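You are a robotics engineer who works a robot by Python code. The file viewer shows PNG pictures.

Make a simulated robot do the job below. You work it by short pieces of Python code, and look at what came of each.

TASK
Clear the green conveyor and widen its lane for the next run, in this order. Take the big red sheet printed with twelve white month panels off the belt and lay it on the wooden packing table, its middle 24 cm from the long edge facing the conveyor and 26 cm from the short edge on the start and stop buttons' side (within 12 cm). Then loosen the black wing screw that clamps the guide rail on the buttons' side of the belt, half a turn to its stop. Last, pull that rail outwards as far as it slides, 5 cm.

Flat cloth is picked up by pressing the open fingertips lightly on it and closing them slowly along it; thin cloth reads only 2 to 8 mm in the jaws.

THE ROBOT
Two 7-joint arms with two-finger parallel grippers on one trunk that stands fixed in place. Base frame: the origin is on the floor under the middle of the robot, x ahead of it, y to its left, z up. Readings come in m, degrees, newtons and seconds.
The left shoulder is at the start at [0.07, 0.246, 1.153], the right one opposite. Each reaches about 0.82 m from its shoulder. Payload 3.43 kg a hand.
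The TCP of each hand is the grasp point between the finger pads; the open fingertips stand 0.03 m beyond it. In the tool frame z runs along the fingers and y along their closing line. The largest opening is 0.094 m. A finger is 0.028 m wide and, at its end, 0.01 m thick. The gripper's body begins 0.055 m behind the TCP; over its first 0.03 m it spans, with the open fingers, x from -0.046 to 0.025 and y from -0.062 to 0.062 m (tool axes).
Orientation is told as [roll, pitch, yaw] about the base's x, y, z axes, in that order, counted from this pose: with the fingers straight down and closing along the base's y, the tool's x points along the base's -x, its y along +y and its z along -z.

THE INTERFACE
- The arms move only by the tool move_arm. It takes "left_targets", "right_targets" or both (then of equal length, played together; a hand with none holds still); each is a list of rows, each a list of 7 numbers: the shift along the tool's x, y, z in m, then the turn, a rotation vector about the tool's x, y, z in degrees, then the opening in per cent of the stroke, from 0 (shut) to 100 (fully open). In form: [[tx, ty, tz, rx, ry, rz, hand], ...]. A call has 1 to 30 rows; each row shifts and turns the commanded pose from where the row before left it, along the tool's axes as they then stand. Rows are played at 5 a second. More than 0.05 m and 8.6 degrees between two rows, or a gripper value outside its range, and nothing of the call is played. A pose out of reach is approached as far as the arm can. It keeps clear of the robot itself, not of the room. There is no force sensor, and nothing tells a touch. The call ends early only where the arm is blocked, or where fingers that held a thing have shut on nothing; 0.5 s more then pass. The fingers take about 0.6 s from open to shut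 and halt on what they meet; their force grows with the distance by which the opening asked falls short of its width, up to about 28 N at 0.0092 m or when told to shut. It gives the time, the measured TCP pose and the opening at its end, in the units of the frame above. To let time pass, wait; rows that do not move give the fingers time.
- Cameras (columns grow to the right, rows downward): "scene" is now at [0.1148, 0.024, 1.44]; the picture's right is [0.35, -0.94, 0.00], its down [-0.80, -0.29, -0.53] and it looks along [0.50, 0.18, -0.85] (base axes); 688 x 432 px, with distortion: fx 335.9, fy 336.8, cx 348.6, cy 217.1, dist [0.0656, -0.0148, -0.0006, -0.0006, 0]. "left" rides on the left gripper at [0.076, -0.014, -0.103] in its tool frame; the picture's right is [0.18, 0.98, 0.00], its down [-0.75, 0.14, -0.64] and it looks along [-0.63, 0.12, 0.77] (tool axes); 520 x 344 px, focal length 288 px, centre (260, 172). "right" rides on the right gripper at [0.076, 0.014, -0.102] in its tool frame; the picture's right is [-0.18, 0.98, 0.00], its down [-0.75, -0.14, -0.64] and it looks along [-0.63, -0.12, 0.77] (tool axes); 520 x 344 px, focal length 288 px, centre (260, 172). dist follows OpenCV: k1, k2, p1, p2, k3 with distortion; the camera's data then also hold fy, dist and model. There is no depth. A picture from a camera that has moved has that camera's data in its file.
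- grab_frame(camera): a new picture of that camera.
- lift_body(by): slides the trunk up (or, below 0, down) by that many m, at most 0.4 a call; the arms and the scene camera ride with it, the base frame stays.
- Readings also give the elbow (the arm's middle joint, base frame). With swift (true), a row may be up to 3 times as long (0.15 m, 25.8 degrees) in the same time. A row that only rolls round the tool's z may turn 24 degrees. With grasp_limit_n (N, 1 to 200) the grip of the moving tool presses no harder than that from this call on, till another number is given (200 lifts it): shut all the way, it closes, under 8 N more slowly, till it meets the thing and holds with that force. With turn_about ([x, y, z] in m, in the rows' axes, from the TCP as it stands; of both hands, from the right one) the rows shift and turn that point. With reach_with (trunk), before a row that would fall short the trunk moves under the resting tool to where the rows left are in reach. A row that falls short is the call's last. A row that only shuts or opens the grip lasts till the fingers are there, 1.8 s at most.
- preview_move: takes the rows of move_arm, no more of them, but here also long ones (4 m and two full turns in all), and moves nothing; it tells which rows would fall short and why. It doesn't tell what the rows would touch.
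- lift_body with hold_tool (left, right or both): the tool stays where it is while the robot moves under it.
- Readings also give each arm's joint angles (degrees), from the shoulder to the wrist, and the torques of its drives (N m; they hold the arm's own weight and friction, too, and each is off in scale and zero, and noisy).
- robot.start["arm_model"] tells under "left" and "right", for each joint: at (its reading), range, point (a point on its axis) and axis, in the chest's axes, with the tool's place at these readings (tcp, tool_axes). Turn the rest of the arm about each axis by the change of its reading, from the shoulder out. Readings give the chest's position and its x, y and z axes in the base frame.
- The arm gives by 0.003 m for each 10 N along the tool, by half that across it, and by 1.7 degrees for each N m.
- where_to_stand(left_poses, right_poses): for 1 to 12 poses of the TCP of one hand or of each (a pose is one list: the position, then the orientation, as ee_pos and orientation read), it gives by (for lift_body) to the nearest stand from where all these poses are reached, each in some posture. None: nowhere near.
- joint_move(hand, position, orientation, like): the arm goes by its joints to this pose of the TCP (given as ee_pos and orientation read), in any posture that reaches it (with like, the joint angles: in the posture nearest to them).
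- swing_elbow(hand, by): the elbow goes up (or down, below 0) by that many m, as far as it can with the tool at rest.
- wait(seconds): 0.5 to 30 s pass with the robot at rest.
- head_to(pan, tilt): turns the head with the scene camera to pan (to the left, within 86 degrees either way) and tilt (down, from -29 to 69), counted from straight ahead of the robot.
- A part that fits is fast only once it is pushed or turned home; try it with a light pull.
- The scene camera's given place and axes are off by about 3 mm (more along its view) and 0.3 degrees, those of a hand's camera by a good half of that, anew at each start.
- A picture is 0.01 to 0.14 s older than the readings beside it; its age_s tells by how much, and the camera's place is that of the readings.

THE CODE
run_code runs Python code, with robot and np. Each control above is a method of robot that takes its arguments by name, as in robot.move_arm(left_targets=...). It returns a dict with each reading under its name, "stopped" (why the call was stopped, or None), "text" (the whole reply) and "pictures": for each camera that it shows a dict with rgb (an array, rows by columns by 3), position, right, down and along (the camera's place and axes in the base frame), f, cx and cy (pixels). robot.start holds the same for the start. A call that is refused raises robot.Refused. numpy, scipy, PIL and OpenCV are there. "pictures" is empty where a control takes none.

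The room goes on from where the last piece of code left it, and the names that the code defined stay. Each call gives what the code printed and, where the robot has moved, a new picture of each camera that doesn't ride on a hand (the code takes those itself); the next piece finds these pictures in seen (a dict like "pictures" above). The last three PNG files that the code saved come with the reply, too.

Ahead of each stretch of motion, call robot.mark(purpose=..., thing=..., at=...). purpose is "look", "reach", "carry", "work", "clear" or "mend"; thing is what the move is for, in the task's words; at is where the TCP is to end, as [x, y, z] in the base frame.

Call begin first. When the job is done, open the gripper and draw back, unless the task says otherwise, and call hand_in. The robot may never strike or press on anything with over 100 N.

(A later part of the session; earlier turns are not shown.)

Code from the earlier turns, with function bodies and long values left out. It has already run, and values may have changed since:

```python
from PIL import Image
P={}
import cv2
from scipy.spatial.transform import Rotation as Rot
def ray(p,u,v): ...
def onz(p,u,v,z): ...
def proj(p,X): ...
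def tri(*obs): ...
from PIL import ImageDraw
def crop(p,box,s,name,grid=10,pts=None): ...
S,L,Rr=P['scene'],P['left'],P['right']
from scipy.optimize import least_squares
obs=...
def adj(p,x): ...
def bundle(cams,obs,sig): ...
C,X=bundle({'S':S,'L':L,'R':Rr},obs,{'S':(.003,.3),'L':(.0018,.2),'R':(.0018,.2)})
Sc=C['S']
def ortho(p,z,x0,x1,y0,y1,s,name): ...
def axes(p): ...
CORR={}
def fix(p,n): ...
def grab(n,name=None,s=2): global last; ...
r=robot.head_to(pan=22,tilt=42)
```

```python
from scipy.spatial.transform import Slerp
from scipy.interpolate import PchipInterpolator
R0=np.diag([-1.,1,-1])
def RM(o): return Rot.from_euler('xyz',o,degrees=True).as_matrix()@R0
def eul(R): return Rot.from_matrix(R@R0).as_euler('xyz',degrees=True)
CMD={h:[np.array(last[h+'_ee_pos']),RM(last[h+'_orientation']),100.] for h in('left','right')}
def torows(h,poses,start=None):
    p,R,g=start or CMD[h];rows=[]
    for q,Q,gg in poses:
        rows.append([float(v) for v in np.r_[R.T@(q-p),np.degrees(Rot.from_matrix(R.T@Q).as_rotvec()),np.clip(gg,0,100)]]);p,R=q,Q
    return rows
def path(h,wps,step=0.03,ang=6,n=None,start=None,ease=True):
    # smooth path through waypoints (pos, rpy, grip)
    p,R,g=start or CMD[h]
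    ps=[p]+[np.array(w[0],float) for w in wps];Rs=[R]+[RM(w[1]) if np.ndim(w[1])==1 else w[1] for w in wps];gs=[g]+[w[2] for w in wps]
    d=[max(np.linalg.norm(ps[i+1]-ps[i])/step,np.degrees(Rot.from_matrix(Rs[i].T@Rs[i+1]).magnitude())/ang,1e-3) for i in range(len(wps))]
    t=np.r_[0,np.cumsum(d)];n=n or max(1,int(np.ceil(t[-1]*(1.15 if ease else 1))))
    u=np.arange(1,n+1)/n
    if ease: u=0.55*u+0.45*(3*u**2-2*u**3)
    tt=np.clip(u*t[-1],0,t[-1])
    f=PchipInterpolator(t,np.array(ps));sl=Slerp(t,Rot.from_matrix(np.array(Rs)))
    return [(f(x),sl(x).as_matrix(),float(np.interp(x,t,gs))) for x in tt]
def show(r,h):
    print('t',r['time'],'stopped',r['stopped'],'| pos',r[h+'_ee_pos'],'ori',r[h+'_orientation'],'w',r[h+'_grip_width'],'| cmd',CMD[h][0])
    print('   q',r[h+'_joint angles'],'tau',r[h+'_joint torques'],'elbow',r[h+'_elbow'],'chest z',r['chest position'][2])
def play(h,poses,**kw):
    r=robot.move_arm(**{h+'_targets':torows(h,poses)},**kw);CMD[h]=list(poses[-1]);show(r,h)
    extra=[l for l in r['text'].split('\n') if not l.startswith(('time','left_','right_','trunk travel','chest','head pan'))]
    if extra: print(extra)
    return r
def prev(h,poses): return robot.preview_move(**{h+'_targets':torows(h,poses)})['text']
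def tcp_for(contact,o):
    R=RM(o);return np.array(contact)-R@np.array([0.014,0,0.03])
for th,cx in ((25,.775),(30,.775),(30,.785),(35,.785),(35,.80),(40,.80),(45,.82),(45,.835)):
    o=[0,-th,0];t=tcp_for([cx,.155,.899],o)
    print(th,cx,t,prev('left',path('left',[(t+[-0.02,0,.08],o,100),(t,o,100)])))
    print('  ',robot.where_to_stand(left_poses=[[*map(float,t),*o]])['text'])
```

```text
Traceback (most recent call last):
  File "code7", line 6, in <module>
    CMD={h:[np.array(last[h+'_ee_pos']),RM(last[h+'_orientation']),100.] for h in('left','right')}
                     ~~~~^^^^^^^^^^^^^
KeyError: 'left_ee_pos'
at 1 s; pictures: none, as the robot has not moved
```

```python
CMD={h:[np.array(r[h+'_ee_pos']),RM(r[h+'_orientation']),100.] for h in('left','right')}
def torows(h,poses,start=None):
    p,R,g=start or CMD[h];rows=[]
    for q,Q,gg in poses:
        rows.append([float(v) for v in np.r_[R.T@(q-p),np.degrees(Rot.from_matrix(R.T@Q).as_rotvec()),np.clip(gg,0,100)]]);p,R=q,Q
    return rows
def path(h,wps,step=0.03,ang=6,n=None,start=None,ease=True):
    p,R,g=start or CMD[h]
    ps=[p]+[np.array(w[0],float) for w in wps];Rs=[R]+[RM(w[1]) if np.ndim(w[1])==1 else w[1] for w in wps];gs=[g]+[w[2] for w in wps]
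    d=[max(np.linalg.norm(ps[i+1]-ps[i])/step,np.degrees(Rot.from_matrix(Rs[i].T@Rs[i+1]).magnitude())/ang,1e-3) for i in range(len(wps))]
    t=np.r_[0,np.cumsum(d)];n=n or max(1,int(np.ceil(t[-1]*(1.15 if ease else 1))))
    u=np.arange(1,n+1)/n
    if ease: u=0.55*u+0.45*(3*u**2-2*u**3)
    tt=np.clip(u*t[-1],0,t[-1])
    f=PchipInterpolator(t,np.array(ps));sl=Slerp(t,Rot.from_matrix(np.array(Rs)))
    return [(f(x),sl(x).as_matrix(),float(np.interp(x,t,gs))) for x in tt]
def show(r,h):
    print('t',r['time'],'stopped',r['stopped'],'| pos',r[h+'_ee_pos'],'ori',r[h+'_orientation'],'w',r[h+'_grip_width'],'| cmd',CMD[h][0])
    print('   q',r[h+'_joint angles'],'tau',r[h+'_joint torques'],'elbow',r[h+'_elbow'],'chest z',r['chest position'][2])
def play(h,poses,**kw):
    r=robot.move_arm(**{h+'_targets':torows(h,poses)},**kw);CMD[h]=list(poses[-1]);show(r,h)
    extra=[l for l in r['text'].split('\n') if not l.startswith(('time','left_','right_','trunk travel','chest','head pan'))]
    if extra: print(extra)
    return r
def prev(h,poses): return robot.preview_move(**{h+'_targets':torows(h,poses)})['text']
def tcp_for(contact,o):
    R=RM(o);return np.array(contact)-R@np.array([0.014,0,0.03])
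for th,cx in ((25,.775),(30,.775),(30,.785),(35,.785),(35,.80),(40,.80),(45,.82),(45,.835)):
    o=[0,-th,0];t=tcp_for([cx,.155,.899],o)
    print(th,cx,t,prev('left',path('left',[(t+[-0.02,0,.08],o,100),(t,o,100)])))
    print('  ',robot.where_to_stand(left_poses=[[*map(float,t),*o]])['text'])
```

```text
25 0.775 [0.775  0.155  0.9321] left hand would fall short: row 18 (row 18: the arm is stretched; short by 0.018 m and 0.0 degrees; no clear posture reaches the last pose from here; it does with the tool turned by [0.0, -30.0, 0.0] degrees about the base axes; with reach_with the robot looks for a place from which the rows are in reach)
   by: None
30 0.775 [0.7721 0.155  0.932 ] every row is in reach
   by: None
30 0.785 [0.7821 0.155  0.932 ] every row is in reach
   by: None
35 0.785 [0.7793 0.155  0.9316] every row is in reach
   by: None
35 0.8 [0.7943 0.155  0.9316] every row is in reach
   by: None
40 0.8 [0.7914 0.155  0.931 ] every row is in reach
   by: None
45 0.82 [0.8087 0.155  0.9301] every row is in reach
   by: None
45 0.835 [0.8237 0.155  0.9301] left hand would fall short: row 19 (row 19: the arm is stretched; short by 0.01 m and 0.0 degrees; the last pose is in reach with the trunk moved by -0.05 m; with reach_with the robot looks for a place from which the rows are in reach)
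   by: None
at 1 s; pictures: scene
```

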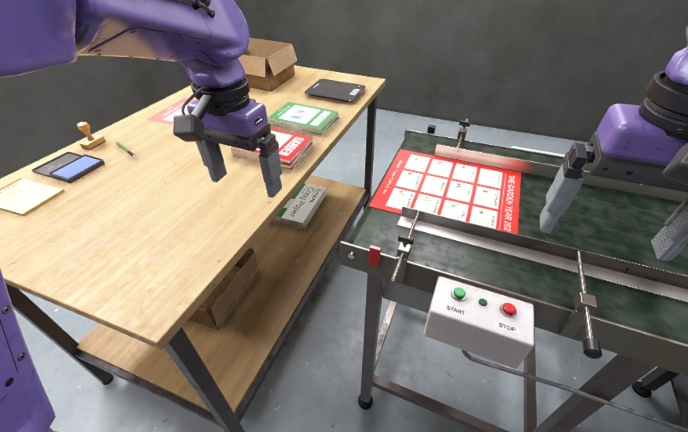

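```python
oG=[0,-35,0];tG=tcp_for([0.79,.154,.899],oG);print(tG)
robot.mark(purpose='reach',thing='big red sheet',at=[float(v) for v in tG])
ps=path('left',[(tG+[-0.085,0.04,.13],[0,-28,0],100),(tG+[-0.004,0,.035],oG,100)],step=0.04)
print(len(ps),prev('left',ps))
r=play('left',ps)
L1=grab('left','a.png');S2=grab('scene');crop(S2,(300,100,520,300),5,'b.png');R1=grab('right','c.png')
```

```text
[0.7843 0.154  0.9316]
13 every row is in reach
t 4.5 stopped None | pos [0.7784, 0.1511, 0.9658] ori [-0.2, -34.8, 0.2] w 0.0941 | cmd [0.7803 0.154  0.9666]
   q [107.3, -14.5, -13.3, 38.4, 25.1, -41.1, 16.7] tau [19.41, -0.19, -2.29, -7.32, -0.17, 0.42, -0.06] elbow [0.3478, 0.1801, 1.2107] chest z 1.1527
["left joints allow a turn about the tool's z of: [210.0, -160.0]"]
at 4 s; pictures: scene, a.png, b.png, c.png
```

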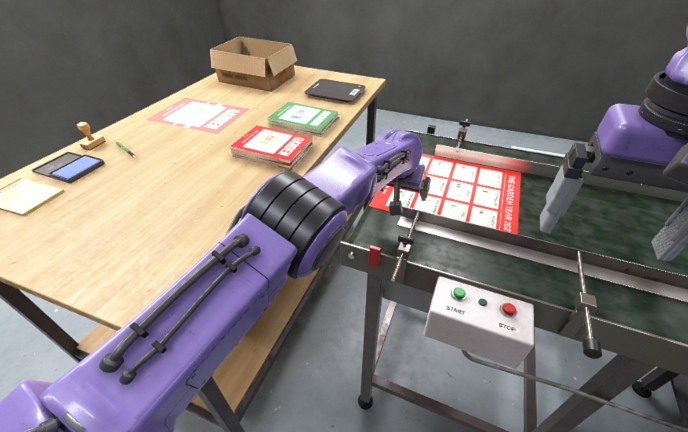

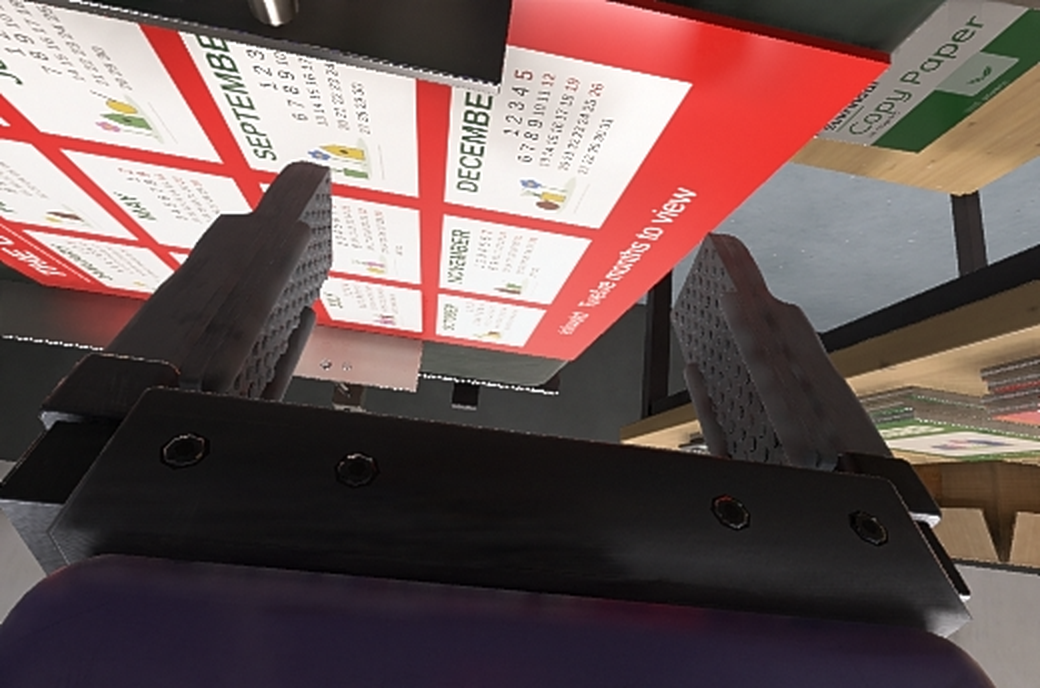

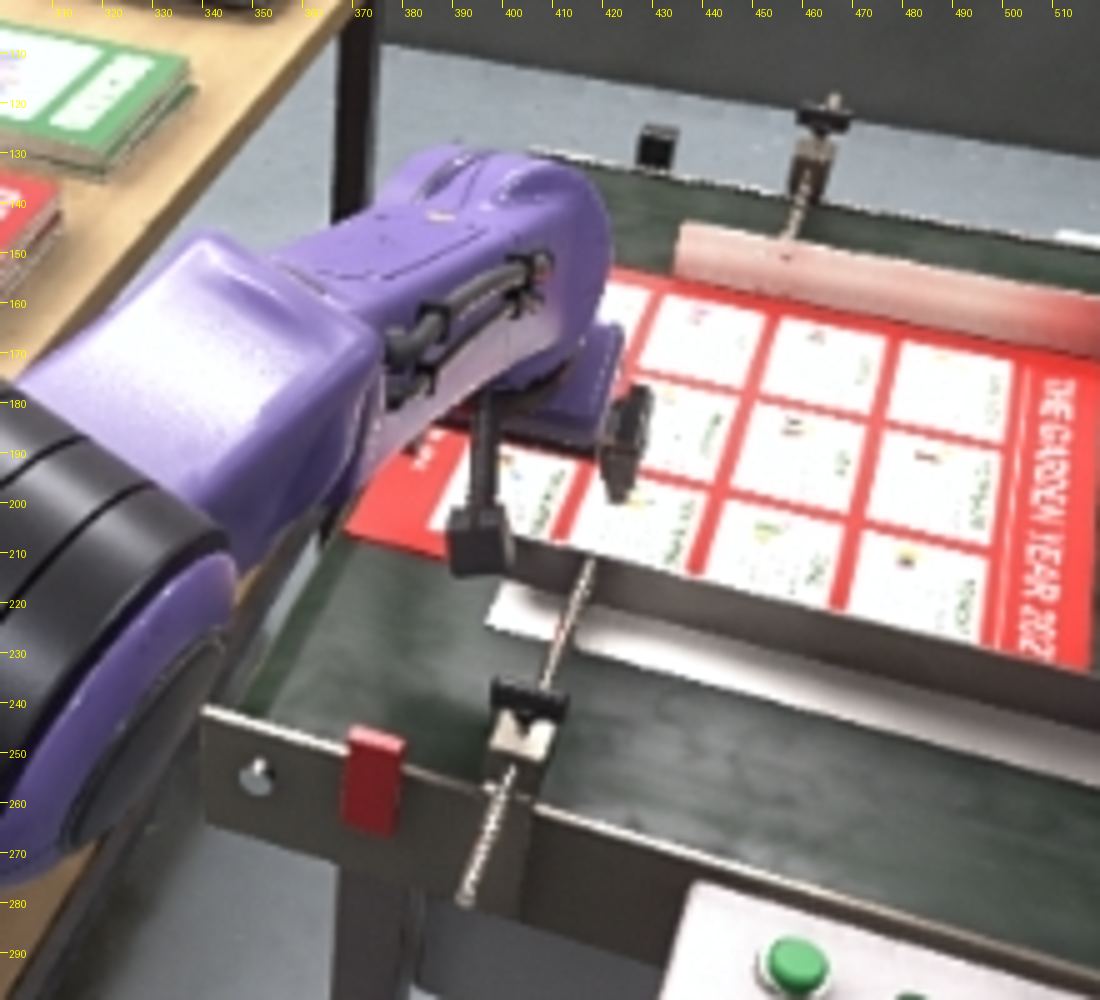

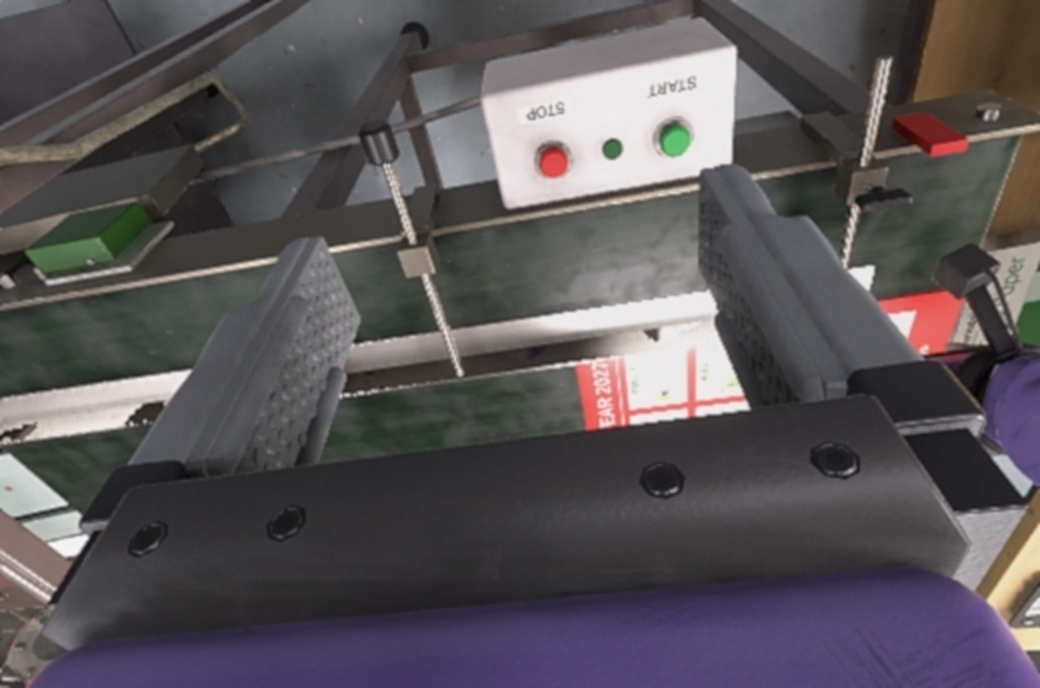

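```python
crop(L1,(300,0,470,110),7,'a.png');crop(L1,(190,0,360,200),6,'b.png');crop(L,(130,165,180,215),16,'c.png',5)
```

```text
at 4 s; pictures: a.png, b.png, c.png
```

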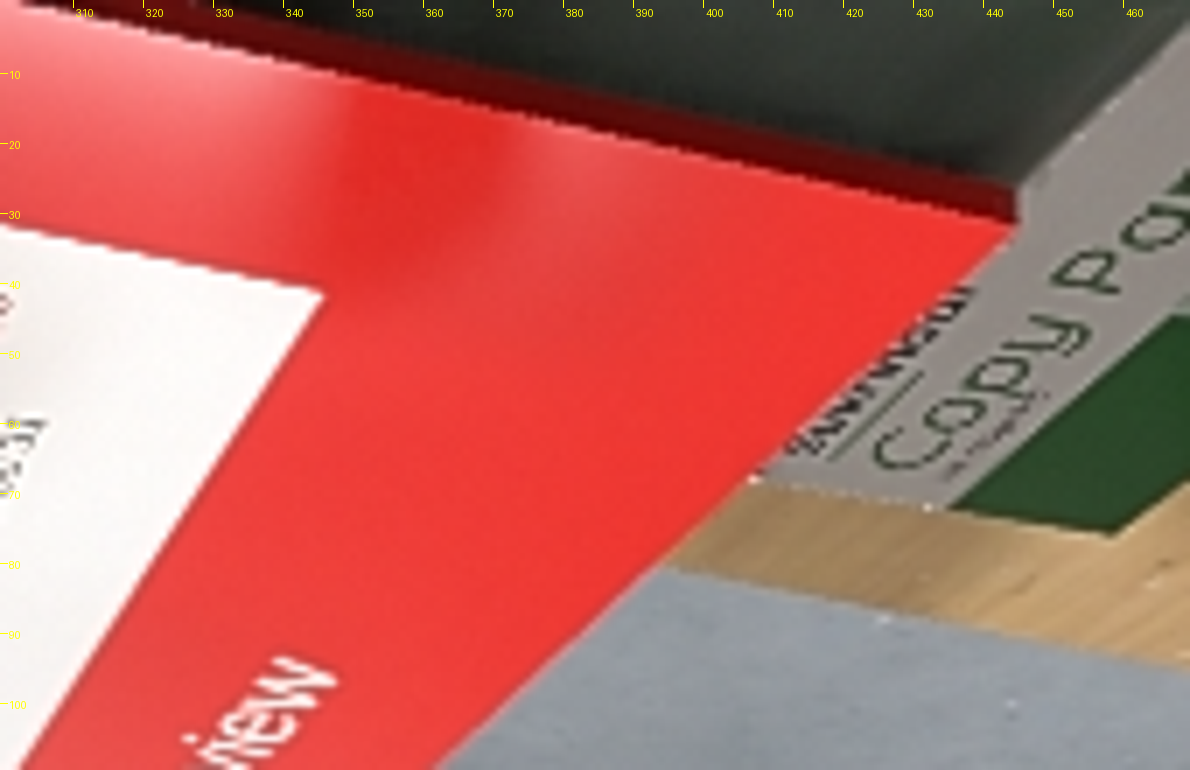

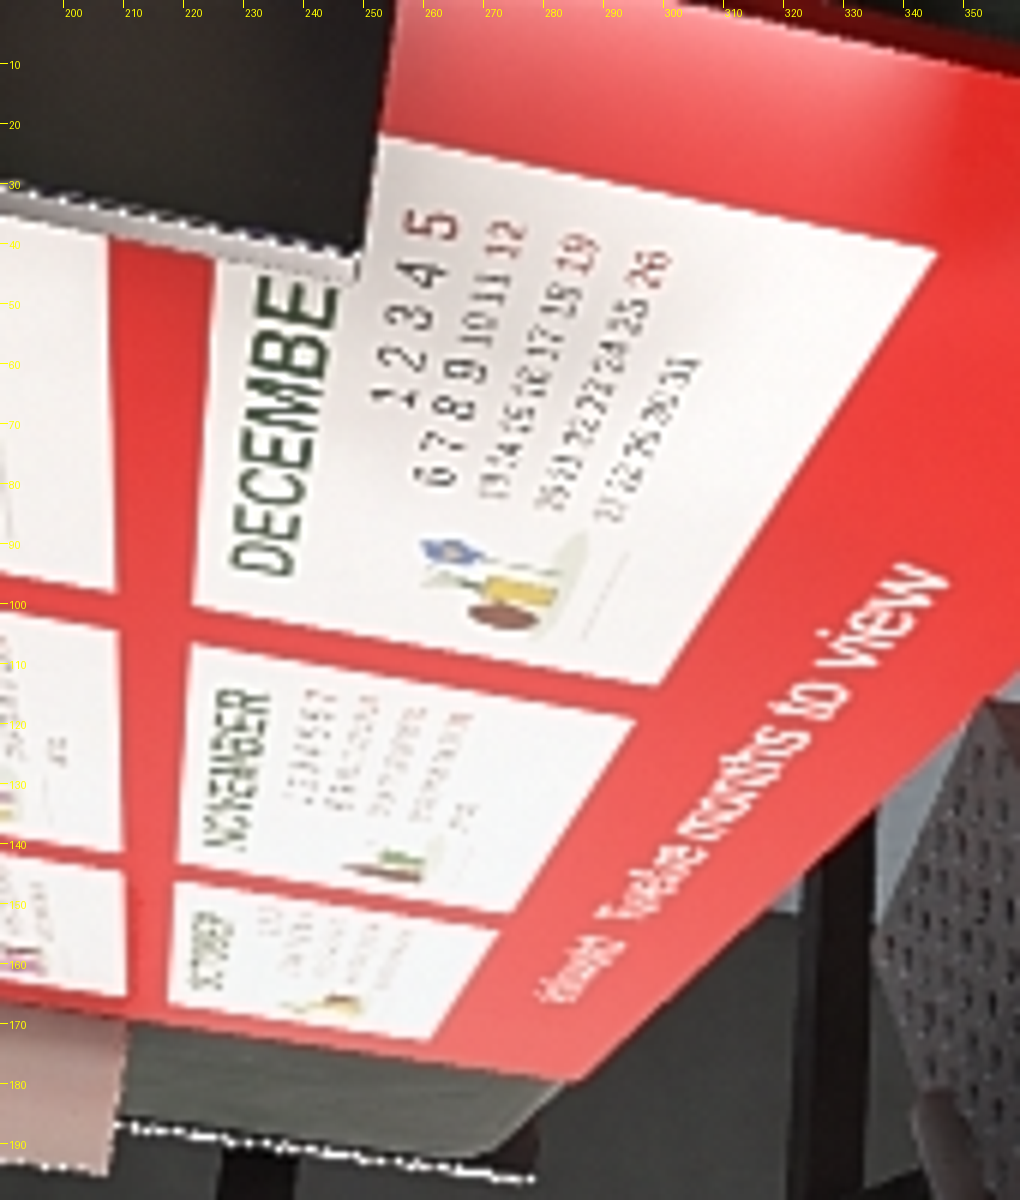

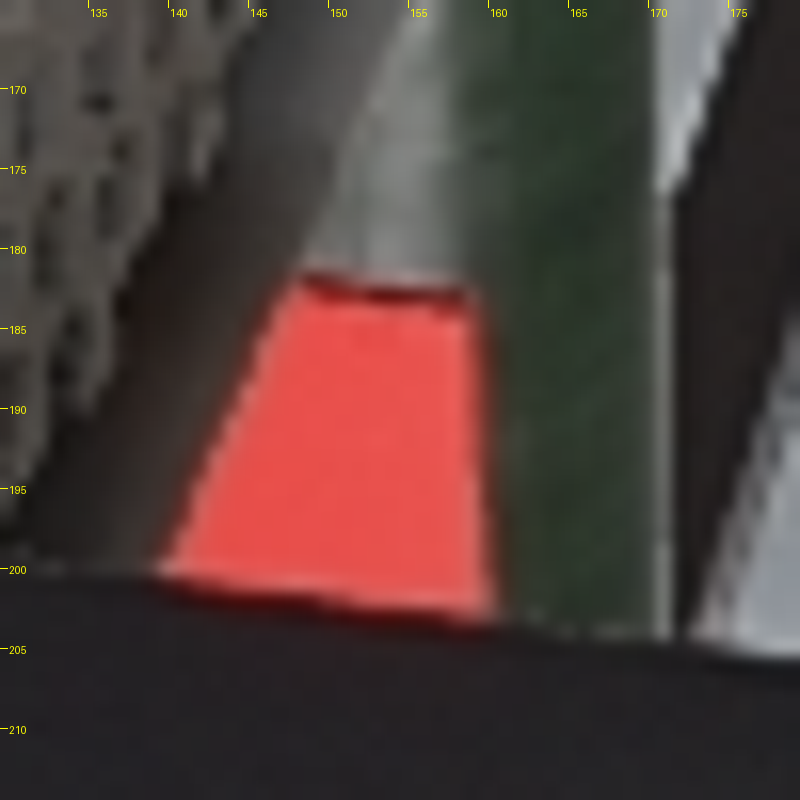

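```python
obs['sheet']={'S':(360,95),'L':(159.2,183.8),'R':(482.5,143.3),'L1':(444.7,32.1)}
obs['dec1']={'S':(378.3,93.6),'R':(457.2,155.2),'L1':(345.8,41.5)}
obs['dec2']={'S':(387.7,73.7),'L1':(299.3,114)}
obs['nov1']={'S':(389,71.3),'L1':(295.6,119.3)}
obs['oct']={'S':(406.8,33.2),'L1':(261.2,173)}
obs['farc']={'S':(395.3,26.8),'L1':(286,179.8)}
obs['railtop']={'S':(395.8,94.3),'L1':(249,43.5)}
obs['farrail']={'S':(436.3,19.3),'L1':(207.3,195)}
C2,X=bundle({'S':S,'L':L,'R':Rr,'L1':L1['raw']},obs,{'S':(.003,.3),'L':(.0018,.2),'R':(.0018,.2),'L1':(.0018,.2)})
for k in X: print(k,X[k])
print('thick',proj(C2['L1'],X['sheet']-[0,0,.004]),proj(C2['L1'],X['sheet']-[0,0,.003]))
print(tri((C['L'],159.2,183.8),(L1,444.7,32.1)))
# finger tip check in hand camera
p0=np.array(r['left_ee_pos']);Rm=RM(r['left_orientation'])
for sy in(-1,1):
  for sx in(1,-1): print(sy,sx,proj(L1['raw'],p0+Rm@[sx*.014,sy*.047,.03]))
crop(L1,(100,60,420,200),4,'a.png',pts=[p0+Rm@[sx*.014,sy*.047,.03] for sx in(1,-1) for sy in(1,-1)])
```

```text
cost 16.530560705013645 140
S [-0.     -0.0021 -0.0022] [-0.3205  0.357  -0.1819]
L [0.0004 0.0002 0.0006] [ 0.0296 -0.1136 -0.0249]
R [0.0002 0.001  0.0014] [ 0.1858 -0.0674  0.0698]
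L1 [-0.0006 -0.0004 -0.0012] [-0.0379 -0.0298  0.0219]
sheet [0.7539 0.2253 0.9018]
tab1 [0.6013 0.1707 0.9238]
tab2 [0.6017 0.1467 0.9233]
rod [0.5325 0.099  0.9305]
w1 [0.6133 0.1141 0.9695]
w2 [0.6138 0.0838 0.9689]
b1 [0.6029 0.1106 0.9401]
b2 [0.603  0.0872 0.9402]
fl [0.7115 0.1385 0.9055]
green [ 0.5705 -0.0259  0.9071]
red [ 0.5716 -0.1165  0.9046]
knob [ 0.5229 -0.2305  0.9338]
blk2 [ 0.6122 -0.2308  0.9443]
rod2 [ 0.7402 -0.2297  0.936 ]
lamp [ 0.5713 -0.0718  0.8982]
knot1 [0.4778 0.4801 0.8794]
knot2 [0.6946 0.4849 0.8788]
dec1 [0.7694 0.1851 0.904 ]
dec2 [0.8499 0.1855 0.9034]
nov1 [0.8608 0.1857 0.9027]
oct [1.0323 0.1861 0.9027]
farc [1.0519 0.2254 0.9019]
railtop [0.7456 0.1382 0.9353]
farrail [1.0566 0.1183 0.9382]
thick [444.1155  24.7288] [444.2585  26.5249]
(array([0.7533, 0.2259, 0.9028]), [0.0014, 0.0014])
-1 1 [167.7446  77.7244]
-1 -1 [168.6155 128.1021]
1 1 [355.4279 110.6794]
1 -1 [336.1578 154.0305]
at 4 s; pictures: a.png
```

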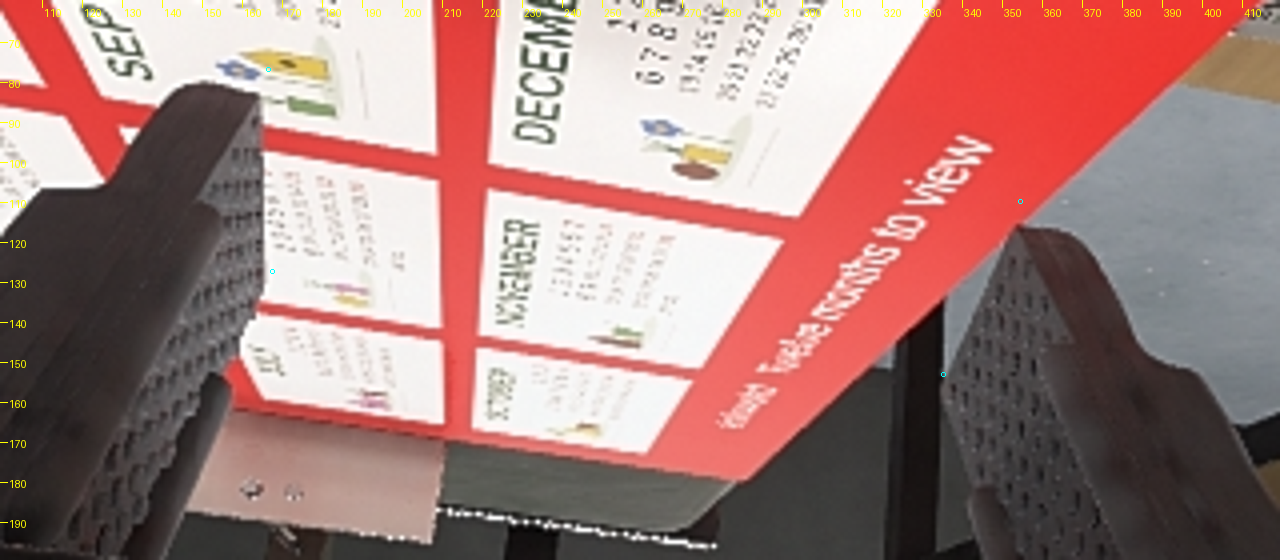

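```python
for n,k in (('scene','S'),('right','R')):
    A=axes(P[n]);CORR[n]=(np.linalg.inv(A)@(C2[k]['position']-P[n]['position']),np.linalg.inv(A)@axes(C2[k]))
tG=np.array([0.7853,0.155,0.9328])
robot.mark(purpose='reach',thing='big red sheet',at=tG.tolist())
RG=RM(oG)
r=play('left',[(tG+[-0.002,0,.02],RG,100),(tG+[0,0,.01],RG,100),(tG+[0,0,.004],RG,100),(tG+[0,0,.0015],RG,100),(tG,RG,100)])
L2=grab('left','a.png');S2=grab('scene');crop(S2,(300,100,520,300),5,'b.png')
```

```text
t 5.7 stopped None | pos [0.7838, 0.1531, 0.9352] ori [0.0, -35.1, 0.1] w 0.0941 | cmd [0.7853 0.155  0.9328]
   q [101.1, -13.5, -14.4, 32.5, 24.0, -40.4, 17.4] tau [16.5, -0.28, -1.4, -5.2, -0.18, -0.12, -0.03] elbow [0.3538, 0.1858, 1.1798] chest z 1.1534
["left joints allow a turn about the tool's z of: [200.0, -160.0]"]
at 6 s; pictures: scene, a.png, b.png
```

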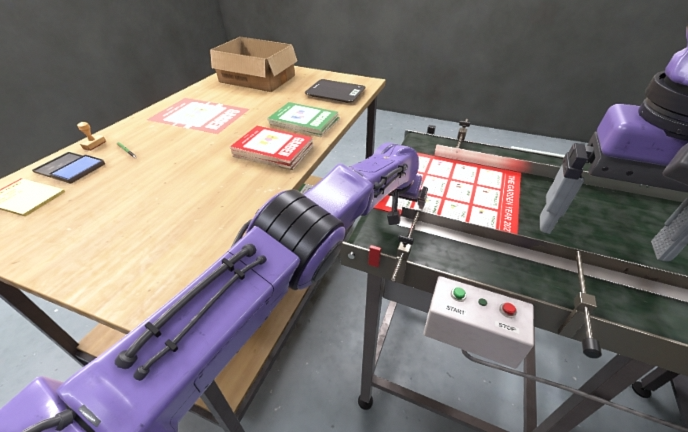

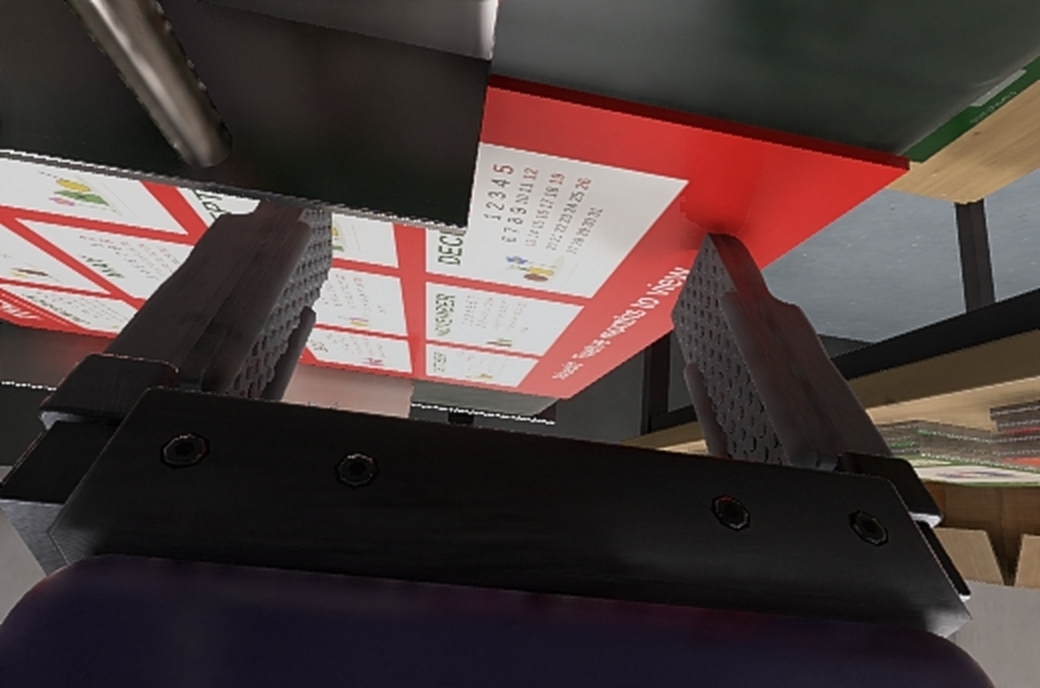

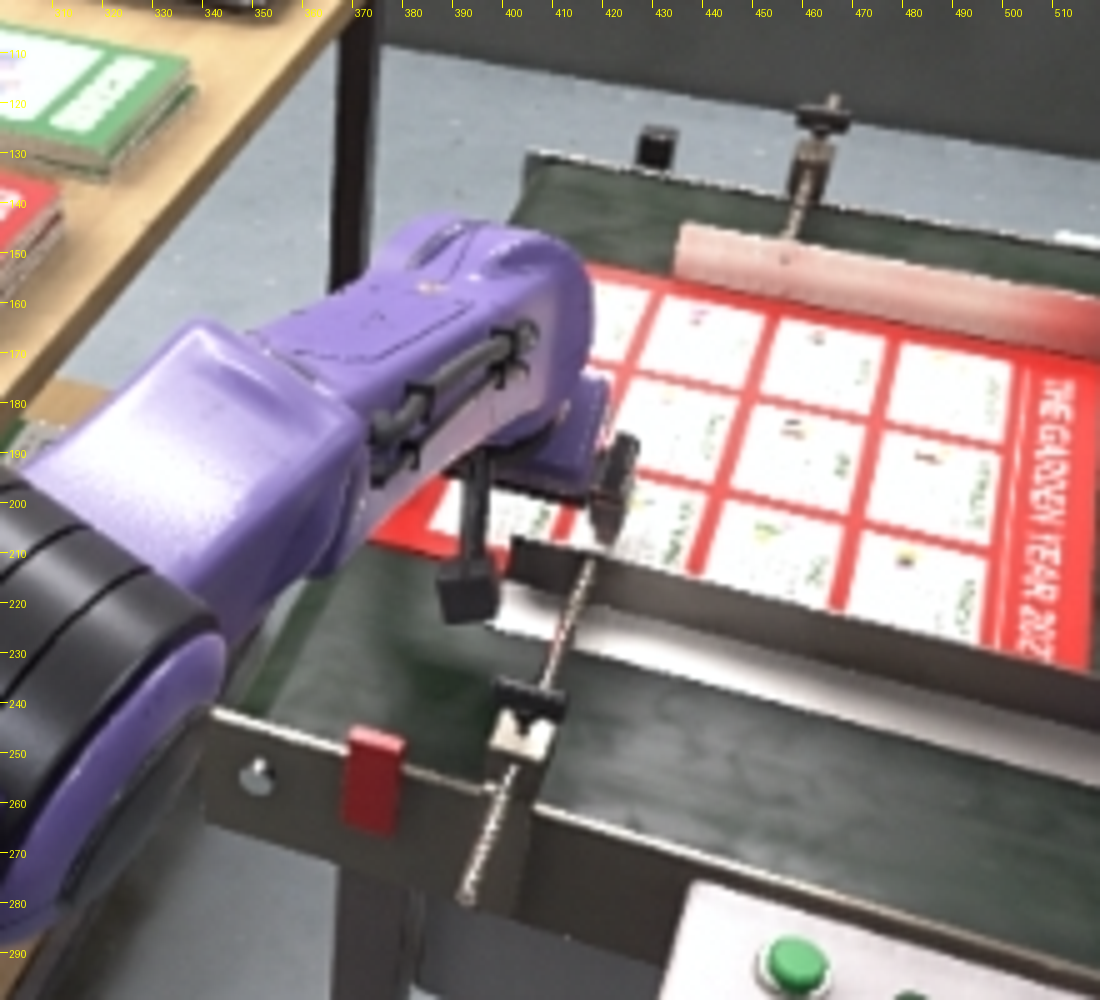

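```python
robot.mark(purpose='reach',thing='big red sheet',at=tG.tolist())
tG2=tG+[0,0,-0.0007]
r=play('left',[(tG2,RG,g) for g in (95,90,85,80,75,70)])
L2=grab('left','a.png');S2=grab('scene');crop(S2,(300,100,540,300),5,'b.png')
```

```text
t 8.0 stopped None | pos [0.7843, 0.1528, 0.9355] ori [0.0, -35.1, 0.1] w 0.066 | cmd [0.7853 0.155  0.9321]
   q [101.0, -13.4, -14.3, 32.3, 24.0, -40.6, 17.3] tau [14.56, -0.8, -1.02, -5.19, 0.11, -0.17, 0.01] elbow [0.3554, 0.1864, 1.1801] chest z 1.1533
["left joints allow a turn about the tool's z of: [210.0, -160.0]"]
at 8 s; pictures: scene, a.png, b.png
```

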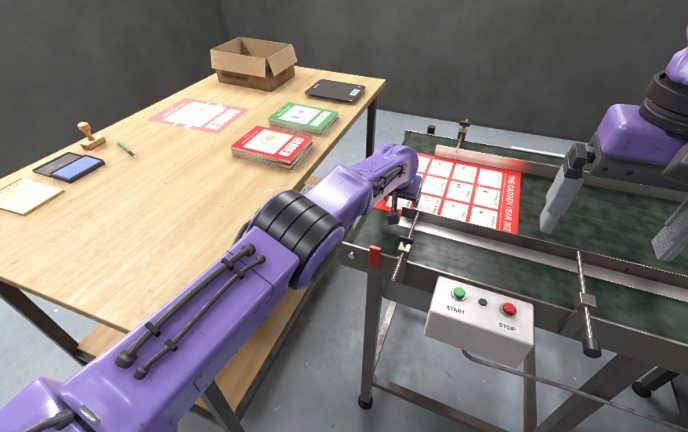

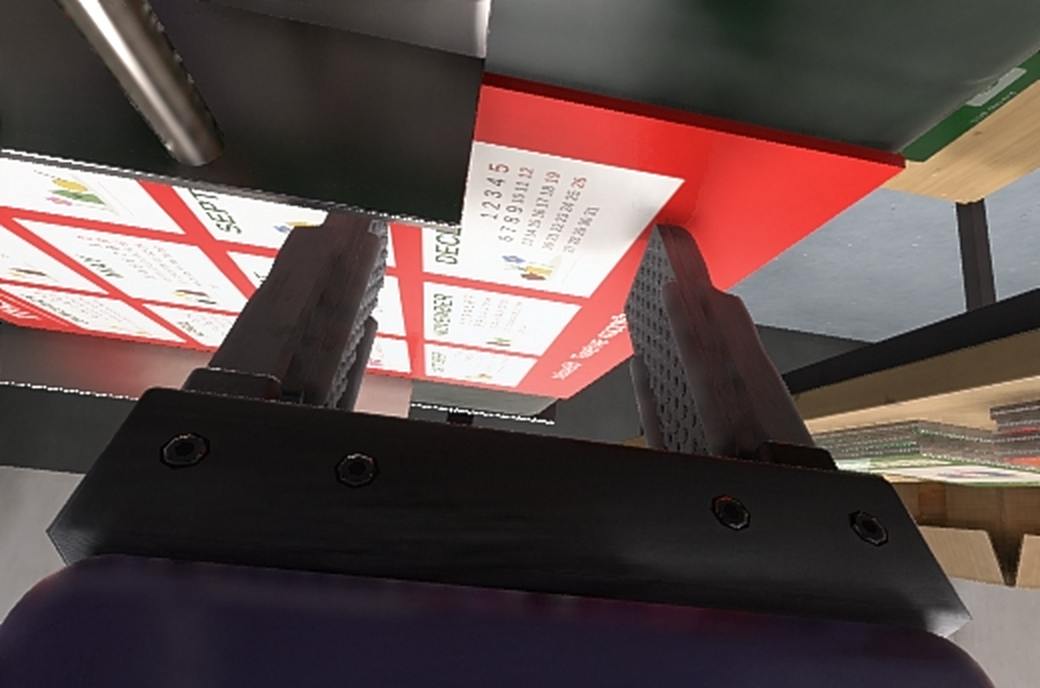

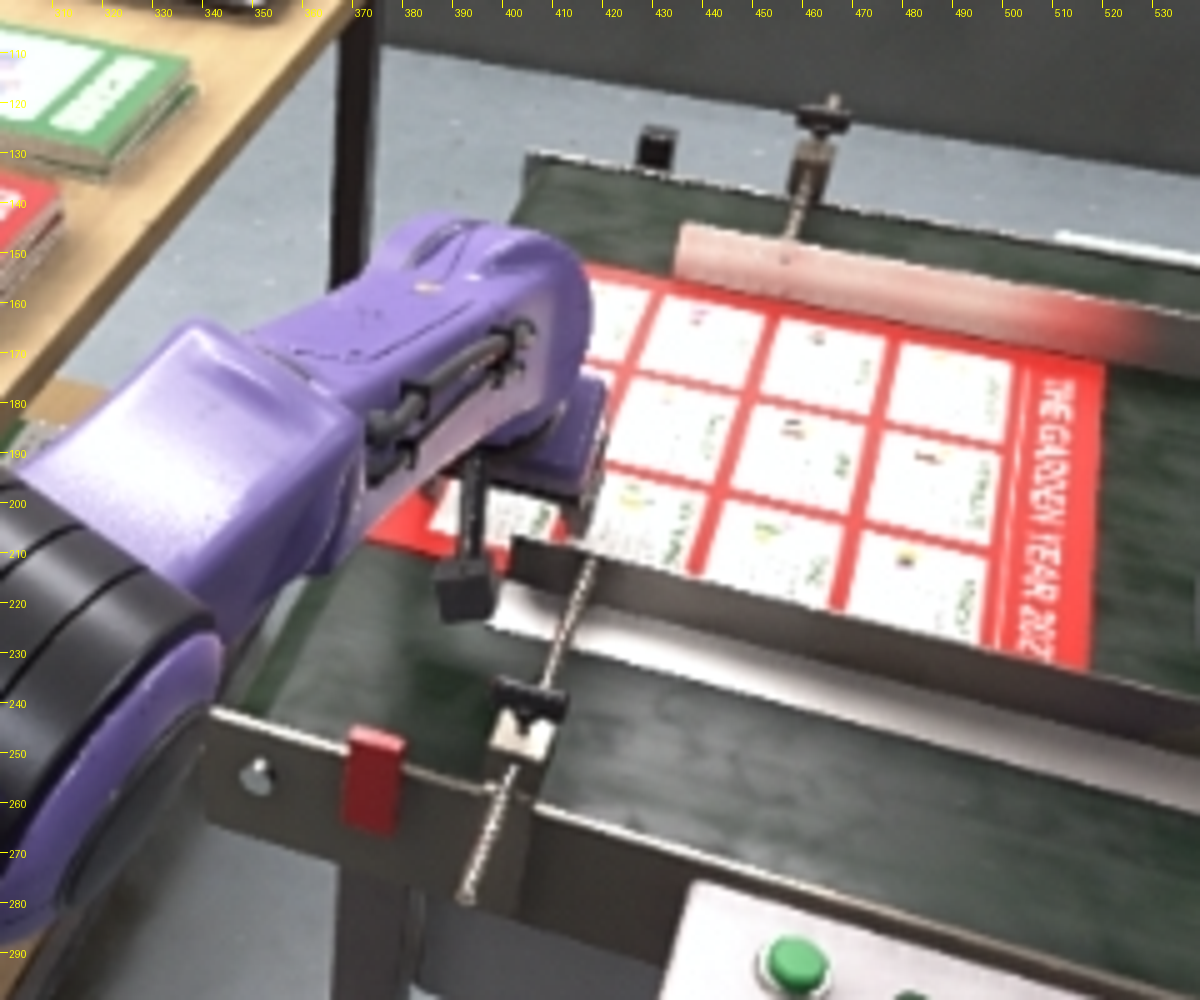

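```python
robot.mark(purpose='work',thing='big red sheet',at=(tG2+[0,.085,0]).tolist())
r=play('left',[(tG2+[0,dy,0],RG,70) for dy in (.004,.010,.017,.024,.03)])
L2=grab('left','a.png');S2=grab('scene');ortho(S2,0.903,0.5,1.2,-0.3,0.5,1300,'b.png')
```

```text
t 9.6 stopped None | pos [0.7847, 0.1813, 0.935] ori [-0.2, -35.1, 0.2] w 0.0643 | cmd [0.7853 0.185  0.9321]
   q [102.7, -10.6, -12.4, 35.4, 24.2, -38.5, 12.4] tau [15.18, 3.34, -3.13, -3.79, -0.57, -0.46, -0.01] elbow [0.355, 0.2007, 1.1896] chest z 1.1537
["left joints allow a turn about the tool's z of: [200.0, -170.0]"]
at 10 s; pictures: scene, a.png, b.png
```

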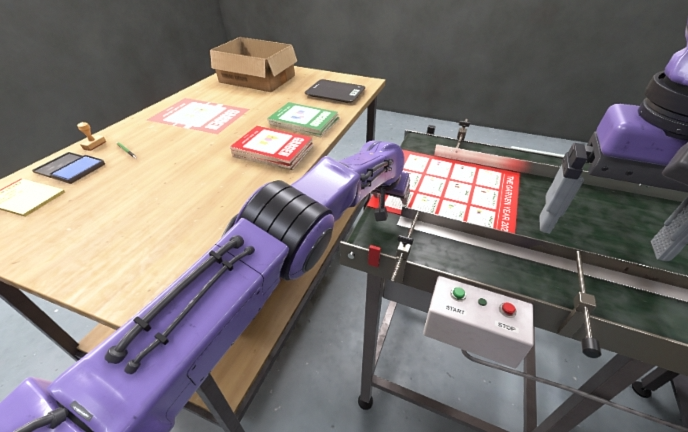

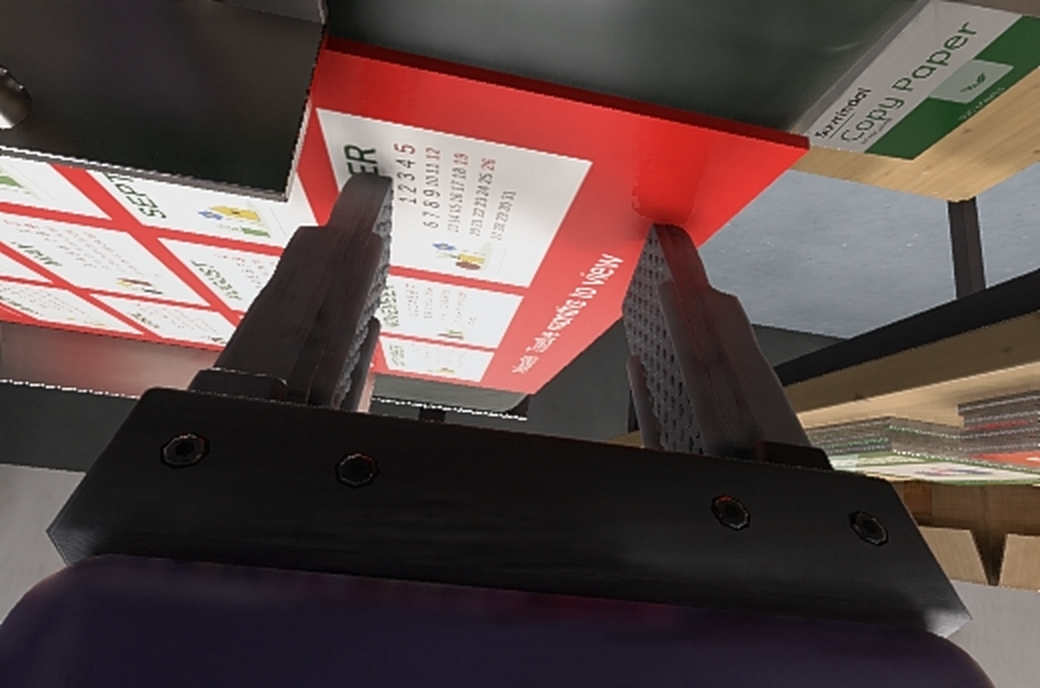

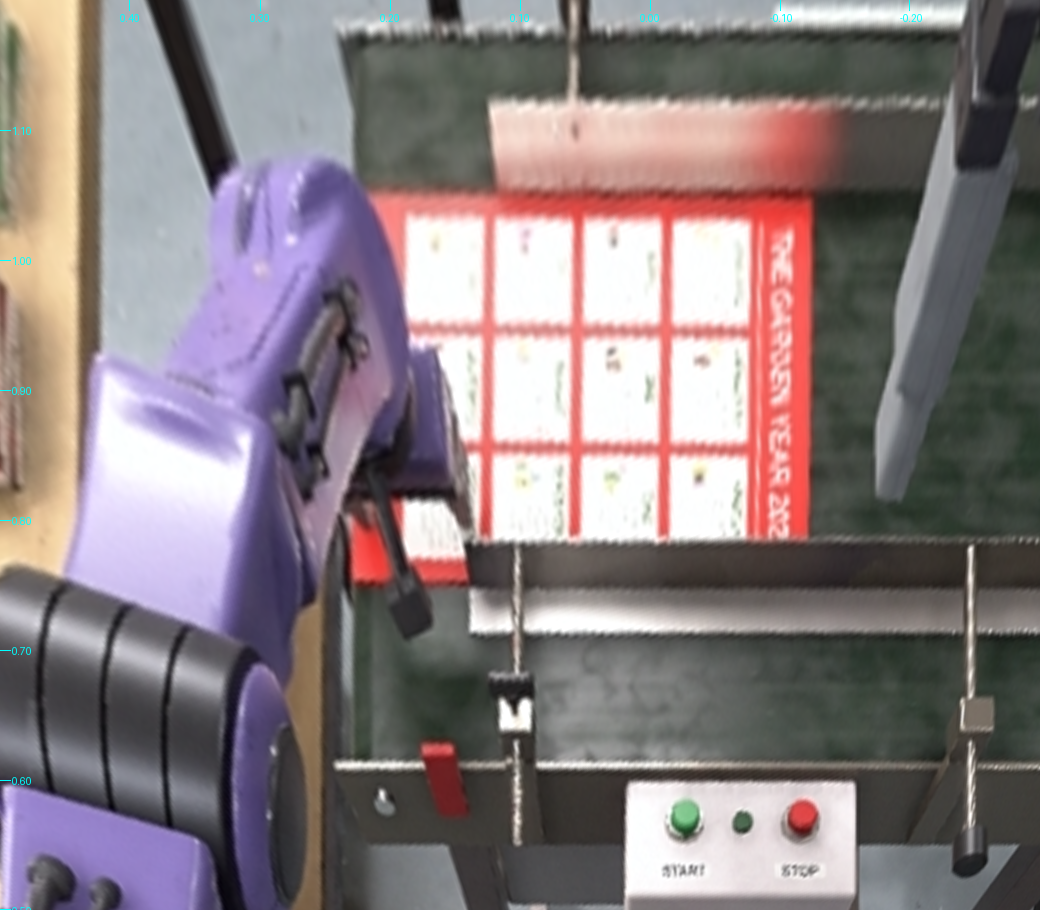

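```python
print('corner before',onz(L2,404.5,72.5,0.903), onz(L2,295,79.5,0.903))
robot.mark(purpose='work',thing='big red sheet',at=[0.781,0.25,0.929])
r=play('left',[(np.array(p),RG,70) for p in ([.7853,.184,.930],[.7838,.186,.929],[.782,.191,.929],[.7815,.198,.929],[.781,.205,.929])])
L2=grab('left','a.png');S2=grab('scene');ortho(S2,0.903,0.5,1.2,-0.3,0.5,1300,'b.png')
```

```text
corner before [0.7541 0.2301 0.903 ] [0.7718 0.1908 0.903 ]
t 11.2 stopped None | pos [0.7798, 0.1986, 0.936] ori [-0.2, -35.5, -0.2] w 0.0643 | cmd [0.781 0.205 0.929]
   q [105.2, -8.8, -10.7, 40.5, 24.0, -34.9, 7.7] tau [11.69, 5.31, -4.28, -2.08, -1.02, -0.86, -0.1] elbow [0.3539, 0.2064, 1.2051] chest z 1.154
["left joints allow a turn about the tool's z of: [200.0, -170.0]"]
at 11 s; pictures: scene, a.png, b.png
```

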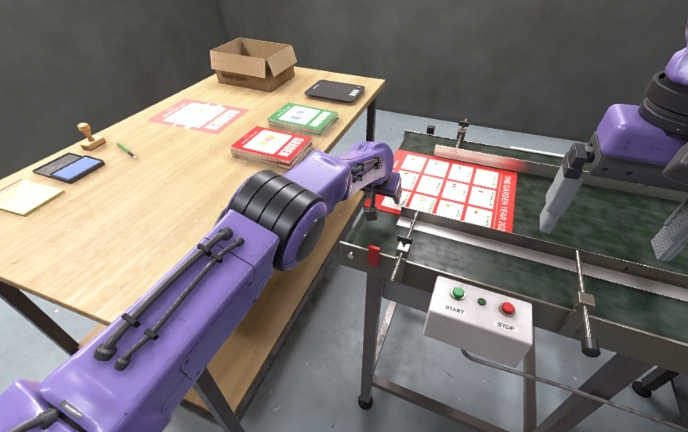

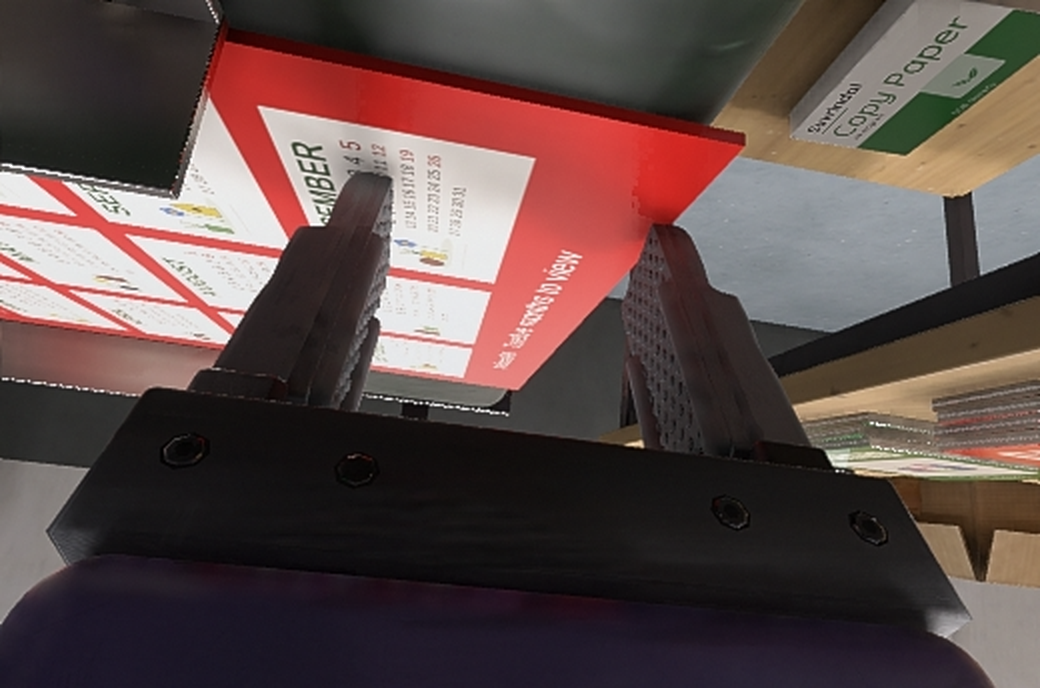

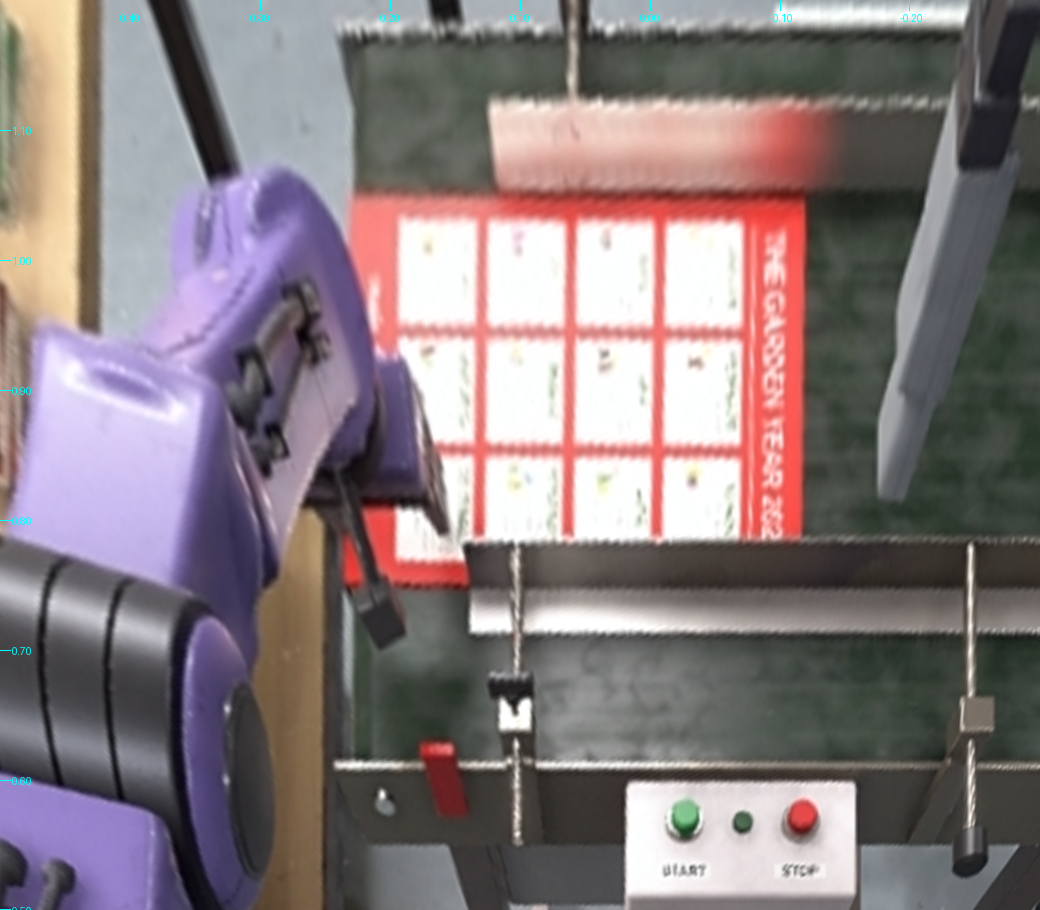

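```python
print('corner',onz(L2,373,72,0.903))
crop(S2,(470,150,540,245),10,'a.png',5)
def Rpush(yaw,th,roll): return (Rot.from_euler('z',yaw,degrees=True)*Rot.from_euler('x',roll,degrees=True)*Rot.from_euler('y',-th,degrees=True)).as_matrix()@R0
def Rlev(psi,pitch=0):
    a=np.radians(psi);z=np.array([np.cos(a),np.sin(a),0]);x=np.array([-np.sin(a),np.cos(a),0])
    return Rot.from_rotvec(x*np.radians(pitch)).as_matrix()@np.array([x,np.cross(z,x),z]).T
for yaw,th,cx in((15,45,.80),(15,45,.81),(15,47,.815),(15,48,.82),(15,50,.825)):
    RP=Rpush(yaw,th,4);off=RP@[.014,-.0376,.03]
    a=np.array([cx,-.132,.9005])-off;b=np.array([cx,-.04,.9005])-off
    w=b-RP[:,2]*.19
    print(yaw,th,cx,a,b,np.linalg.norm(w-[.07,-.246,1.153]),'body',[a+RP@[.025,s*.062,-.055] for s in(-1,1)],'cam',a+RP@[.076,.014,-.102])
    print('  ',prev('right',path('right',[(a+[-.07,-.015,.13],RP,80),(a+[-.005,0,.025],RP,80),(a,RP,80),(b,RP,80)],step=.04)))
RL=Rlev(-25)
pl=path('left',[([.765,.21,.975],[0,-38,0],70),([.72,.27,1.02],Slerp([0,1],Rot.from_matrix([RG,RL]))(.55).as_matrix(),50),([.70,.285,.96],RL,35),([.705,.28,.902],RL,35),([.775,.28,.902],RL,35)],step=.035,ang=7)
print(len(pl),prev('left',pl))
```

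```text
corner [0.754  0.2368 0.903 ]
15 45 0.8 [ 0.7799 -0.1008  0.9342] [ 0.7799 -0.0088  0.9342] 0.6196678191044712 body [array([ 0.7417, -0.1766,  0.951 ]), array([ 0.7097, -0.0571,  0.9596])] cam [ 0.6551 -0.1211  0.9535]
   every row is in reach
15 45 0.81 [ 0.7899 -0.1008  0.9342] [ 0.7899 -0.0088  0.9342] 0.6290785183700006 body [array([ 0.7517, -0.1766,  0.951 ]), array([ 0.7197, -0.0571,  0.9596])] cam [ 0.6651 -0.1211  0.9535]
   every row is in reach
15 47 0.815 [ 0.7939 -0.101   0.9337] [ 0.7939 -0.009   0.9337] 0.6289016128343217 body [array([ 0.7549, -0.1769,  0.9486]), array([ 0.7229, -0.0574,  0.9573])] cam [ 0.6684 -0.1212  0.9487]
   every row is in reach
15 48 0.82 [ 0.7984 -0.1012  0.9335] [ 0.7984 -0.0092  0.9335] 0.6312619276848743 body [array([ 0.7591, -0.177 ,  0.9474]), array([ 0.727 , -0.0576,  0.956 ])] cam [ 0.6726 -0.1213  0.9462]
   right hand would fall short: row 17 (row 17: the arm is stretched; short by 0.013 m and 0.0 degrees; the last pose is in reach with the trunk moved by -0.05 m; with reach_with the robot looks for a place from which the rows are in reach)
15 50 0.825 [ 0.8023 -0.1014  0.9331] [ 0.8023 -0.0094  0.9331] 0.6314725491794542 body [array([ 0.7624, -0.1773,  0.9449]), array([ 0.7304, -0.0578,  0.9535])] cam [ 0.6762 -0.1213  0.9414]
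   right hand would fall short: row 17 (row 17: the arm is stretched; short by 0.013 m and 0.0 degrees; the last pose is in reach with the trunk moved by -0.05 m; with reach_with the robot looks for a place from which the rows are in reach)
25 every row is in reach
at 11 s; pictures: scene, a.png
```

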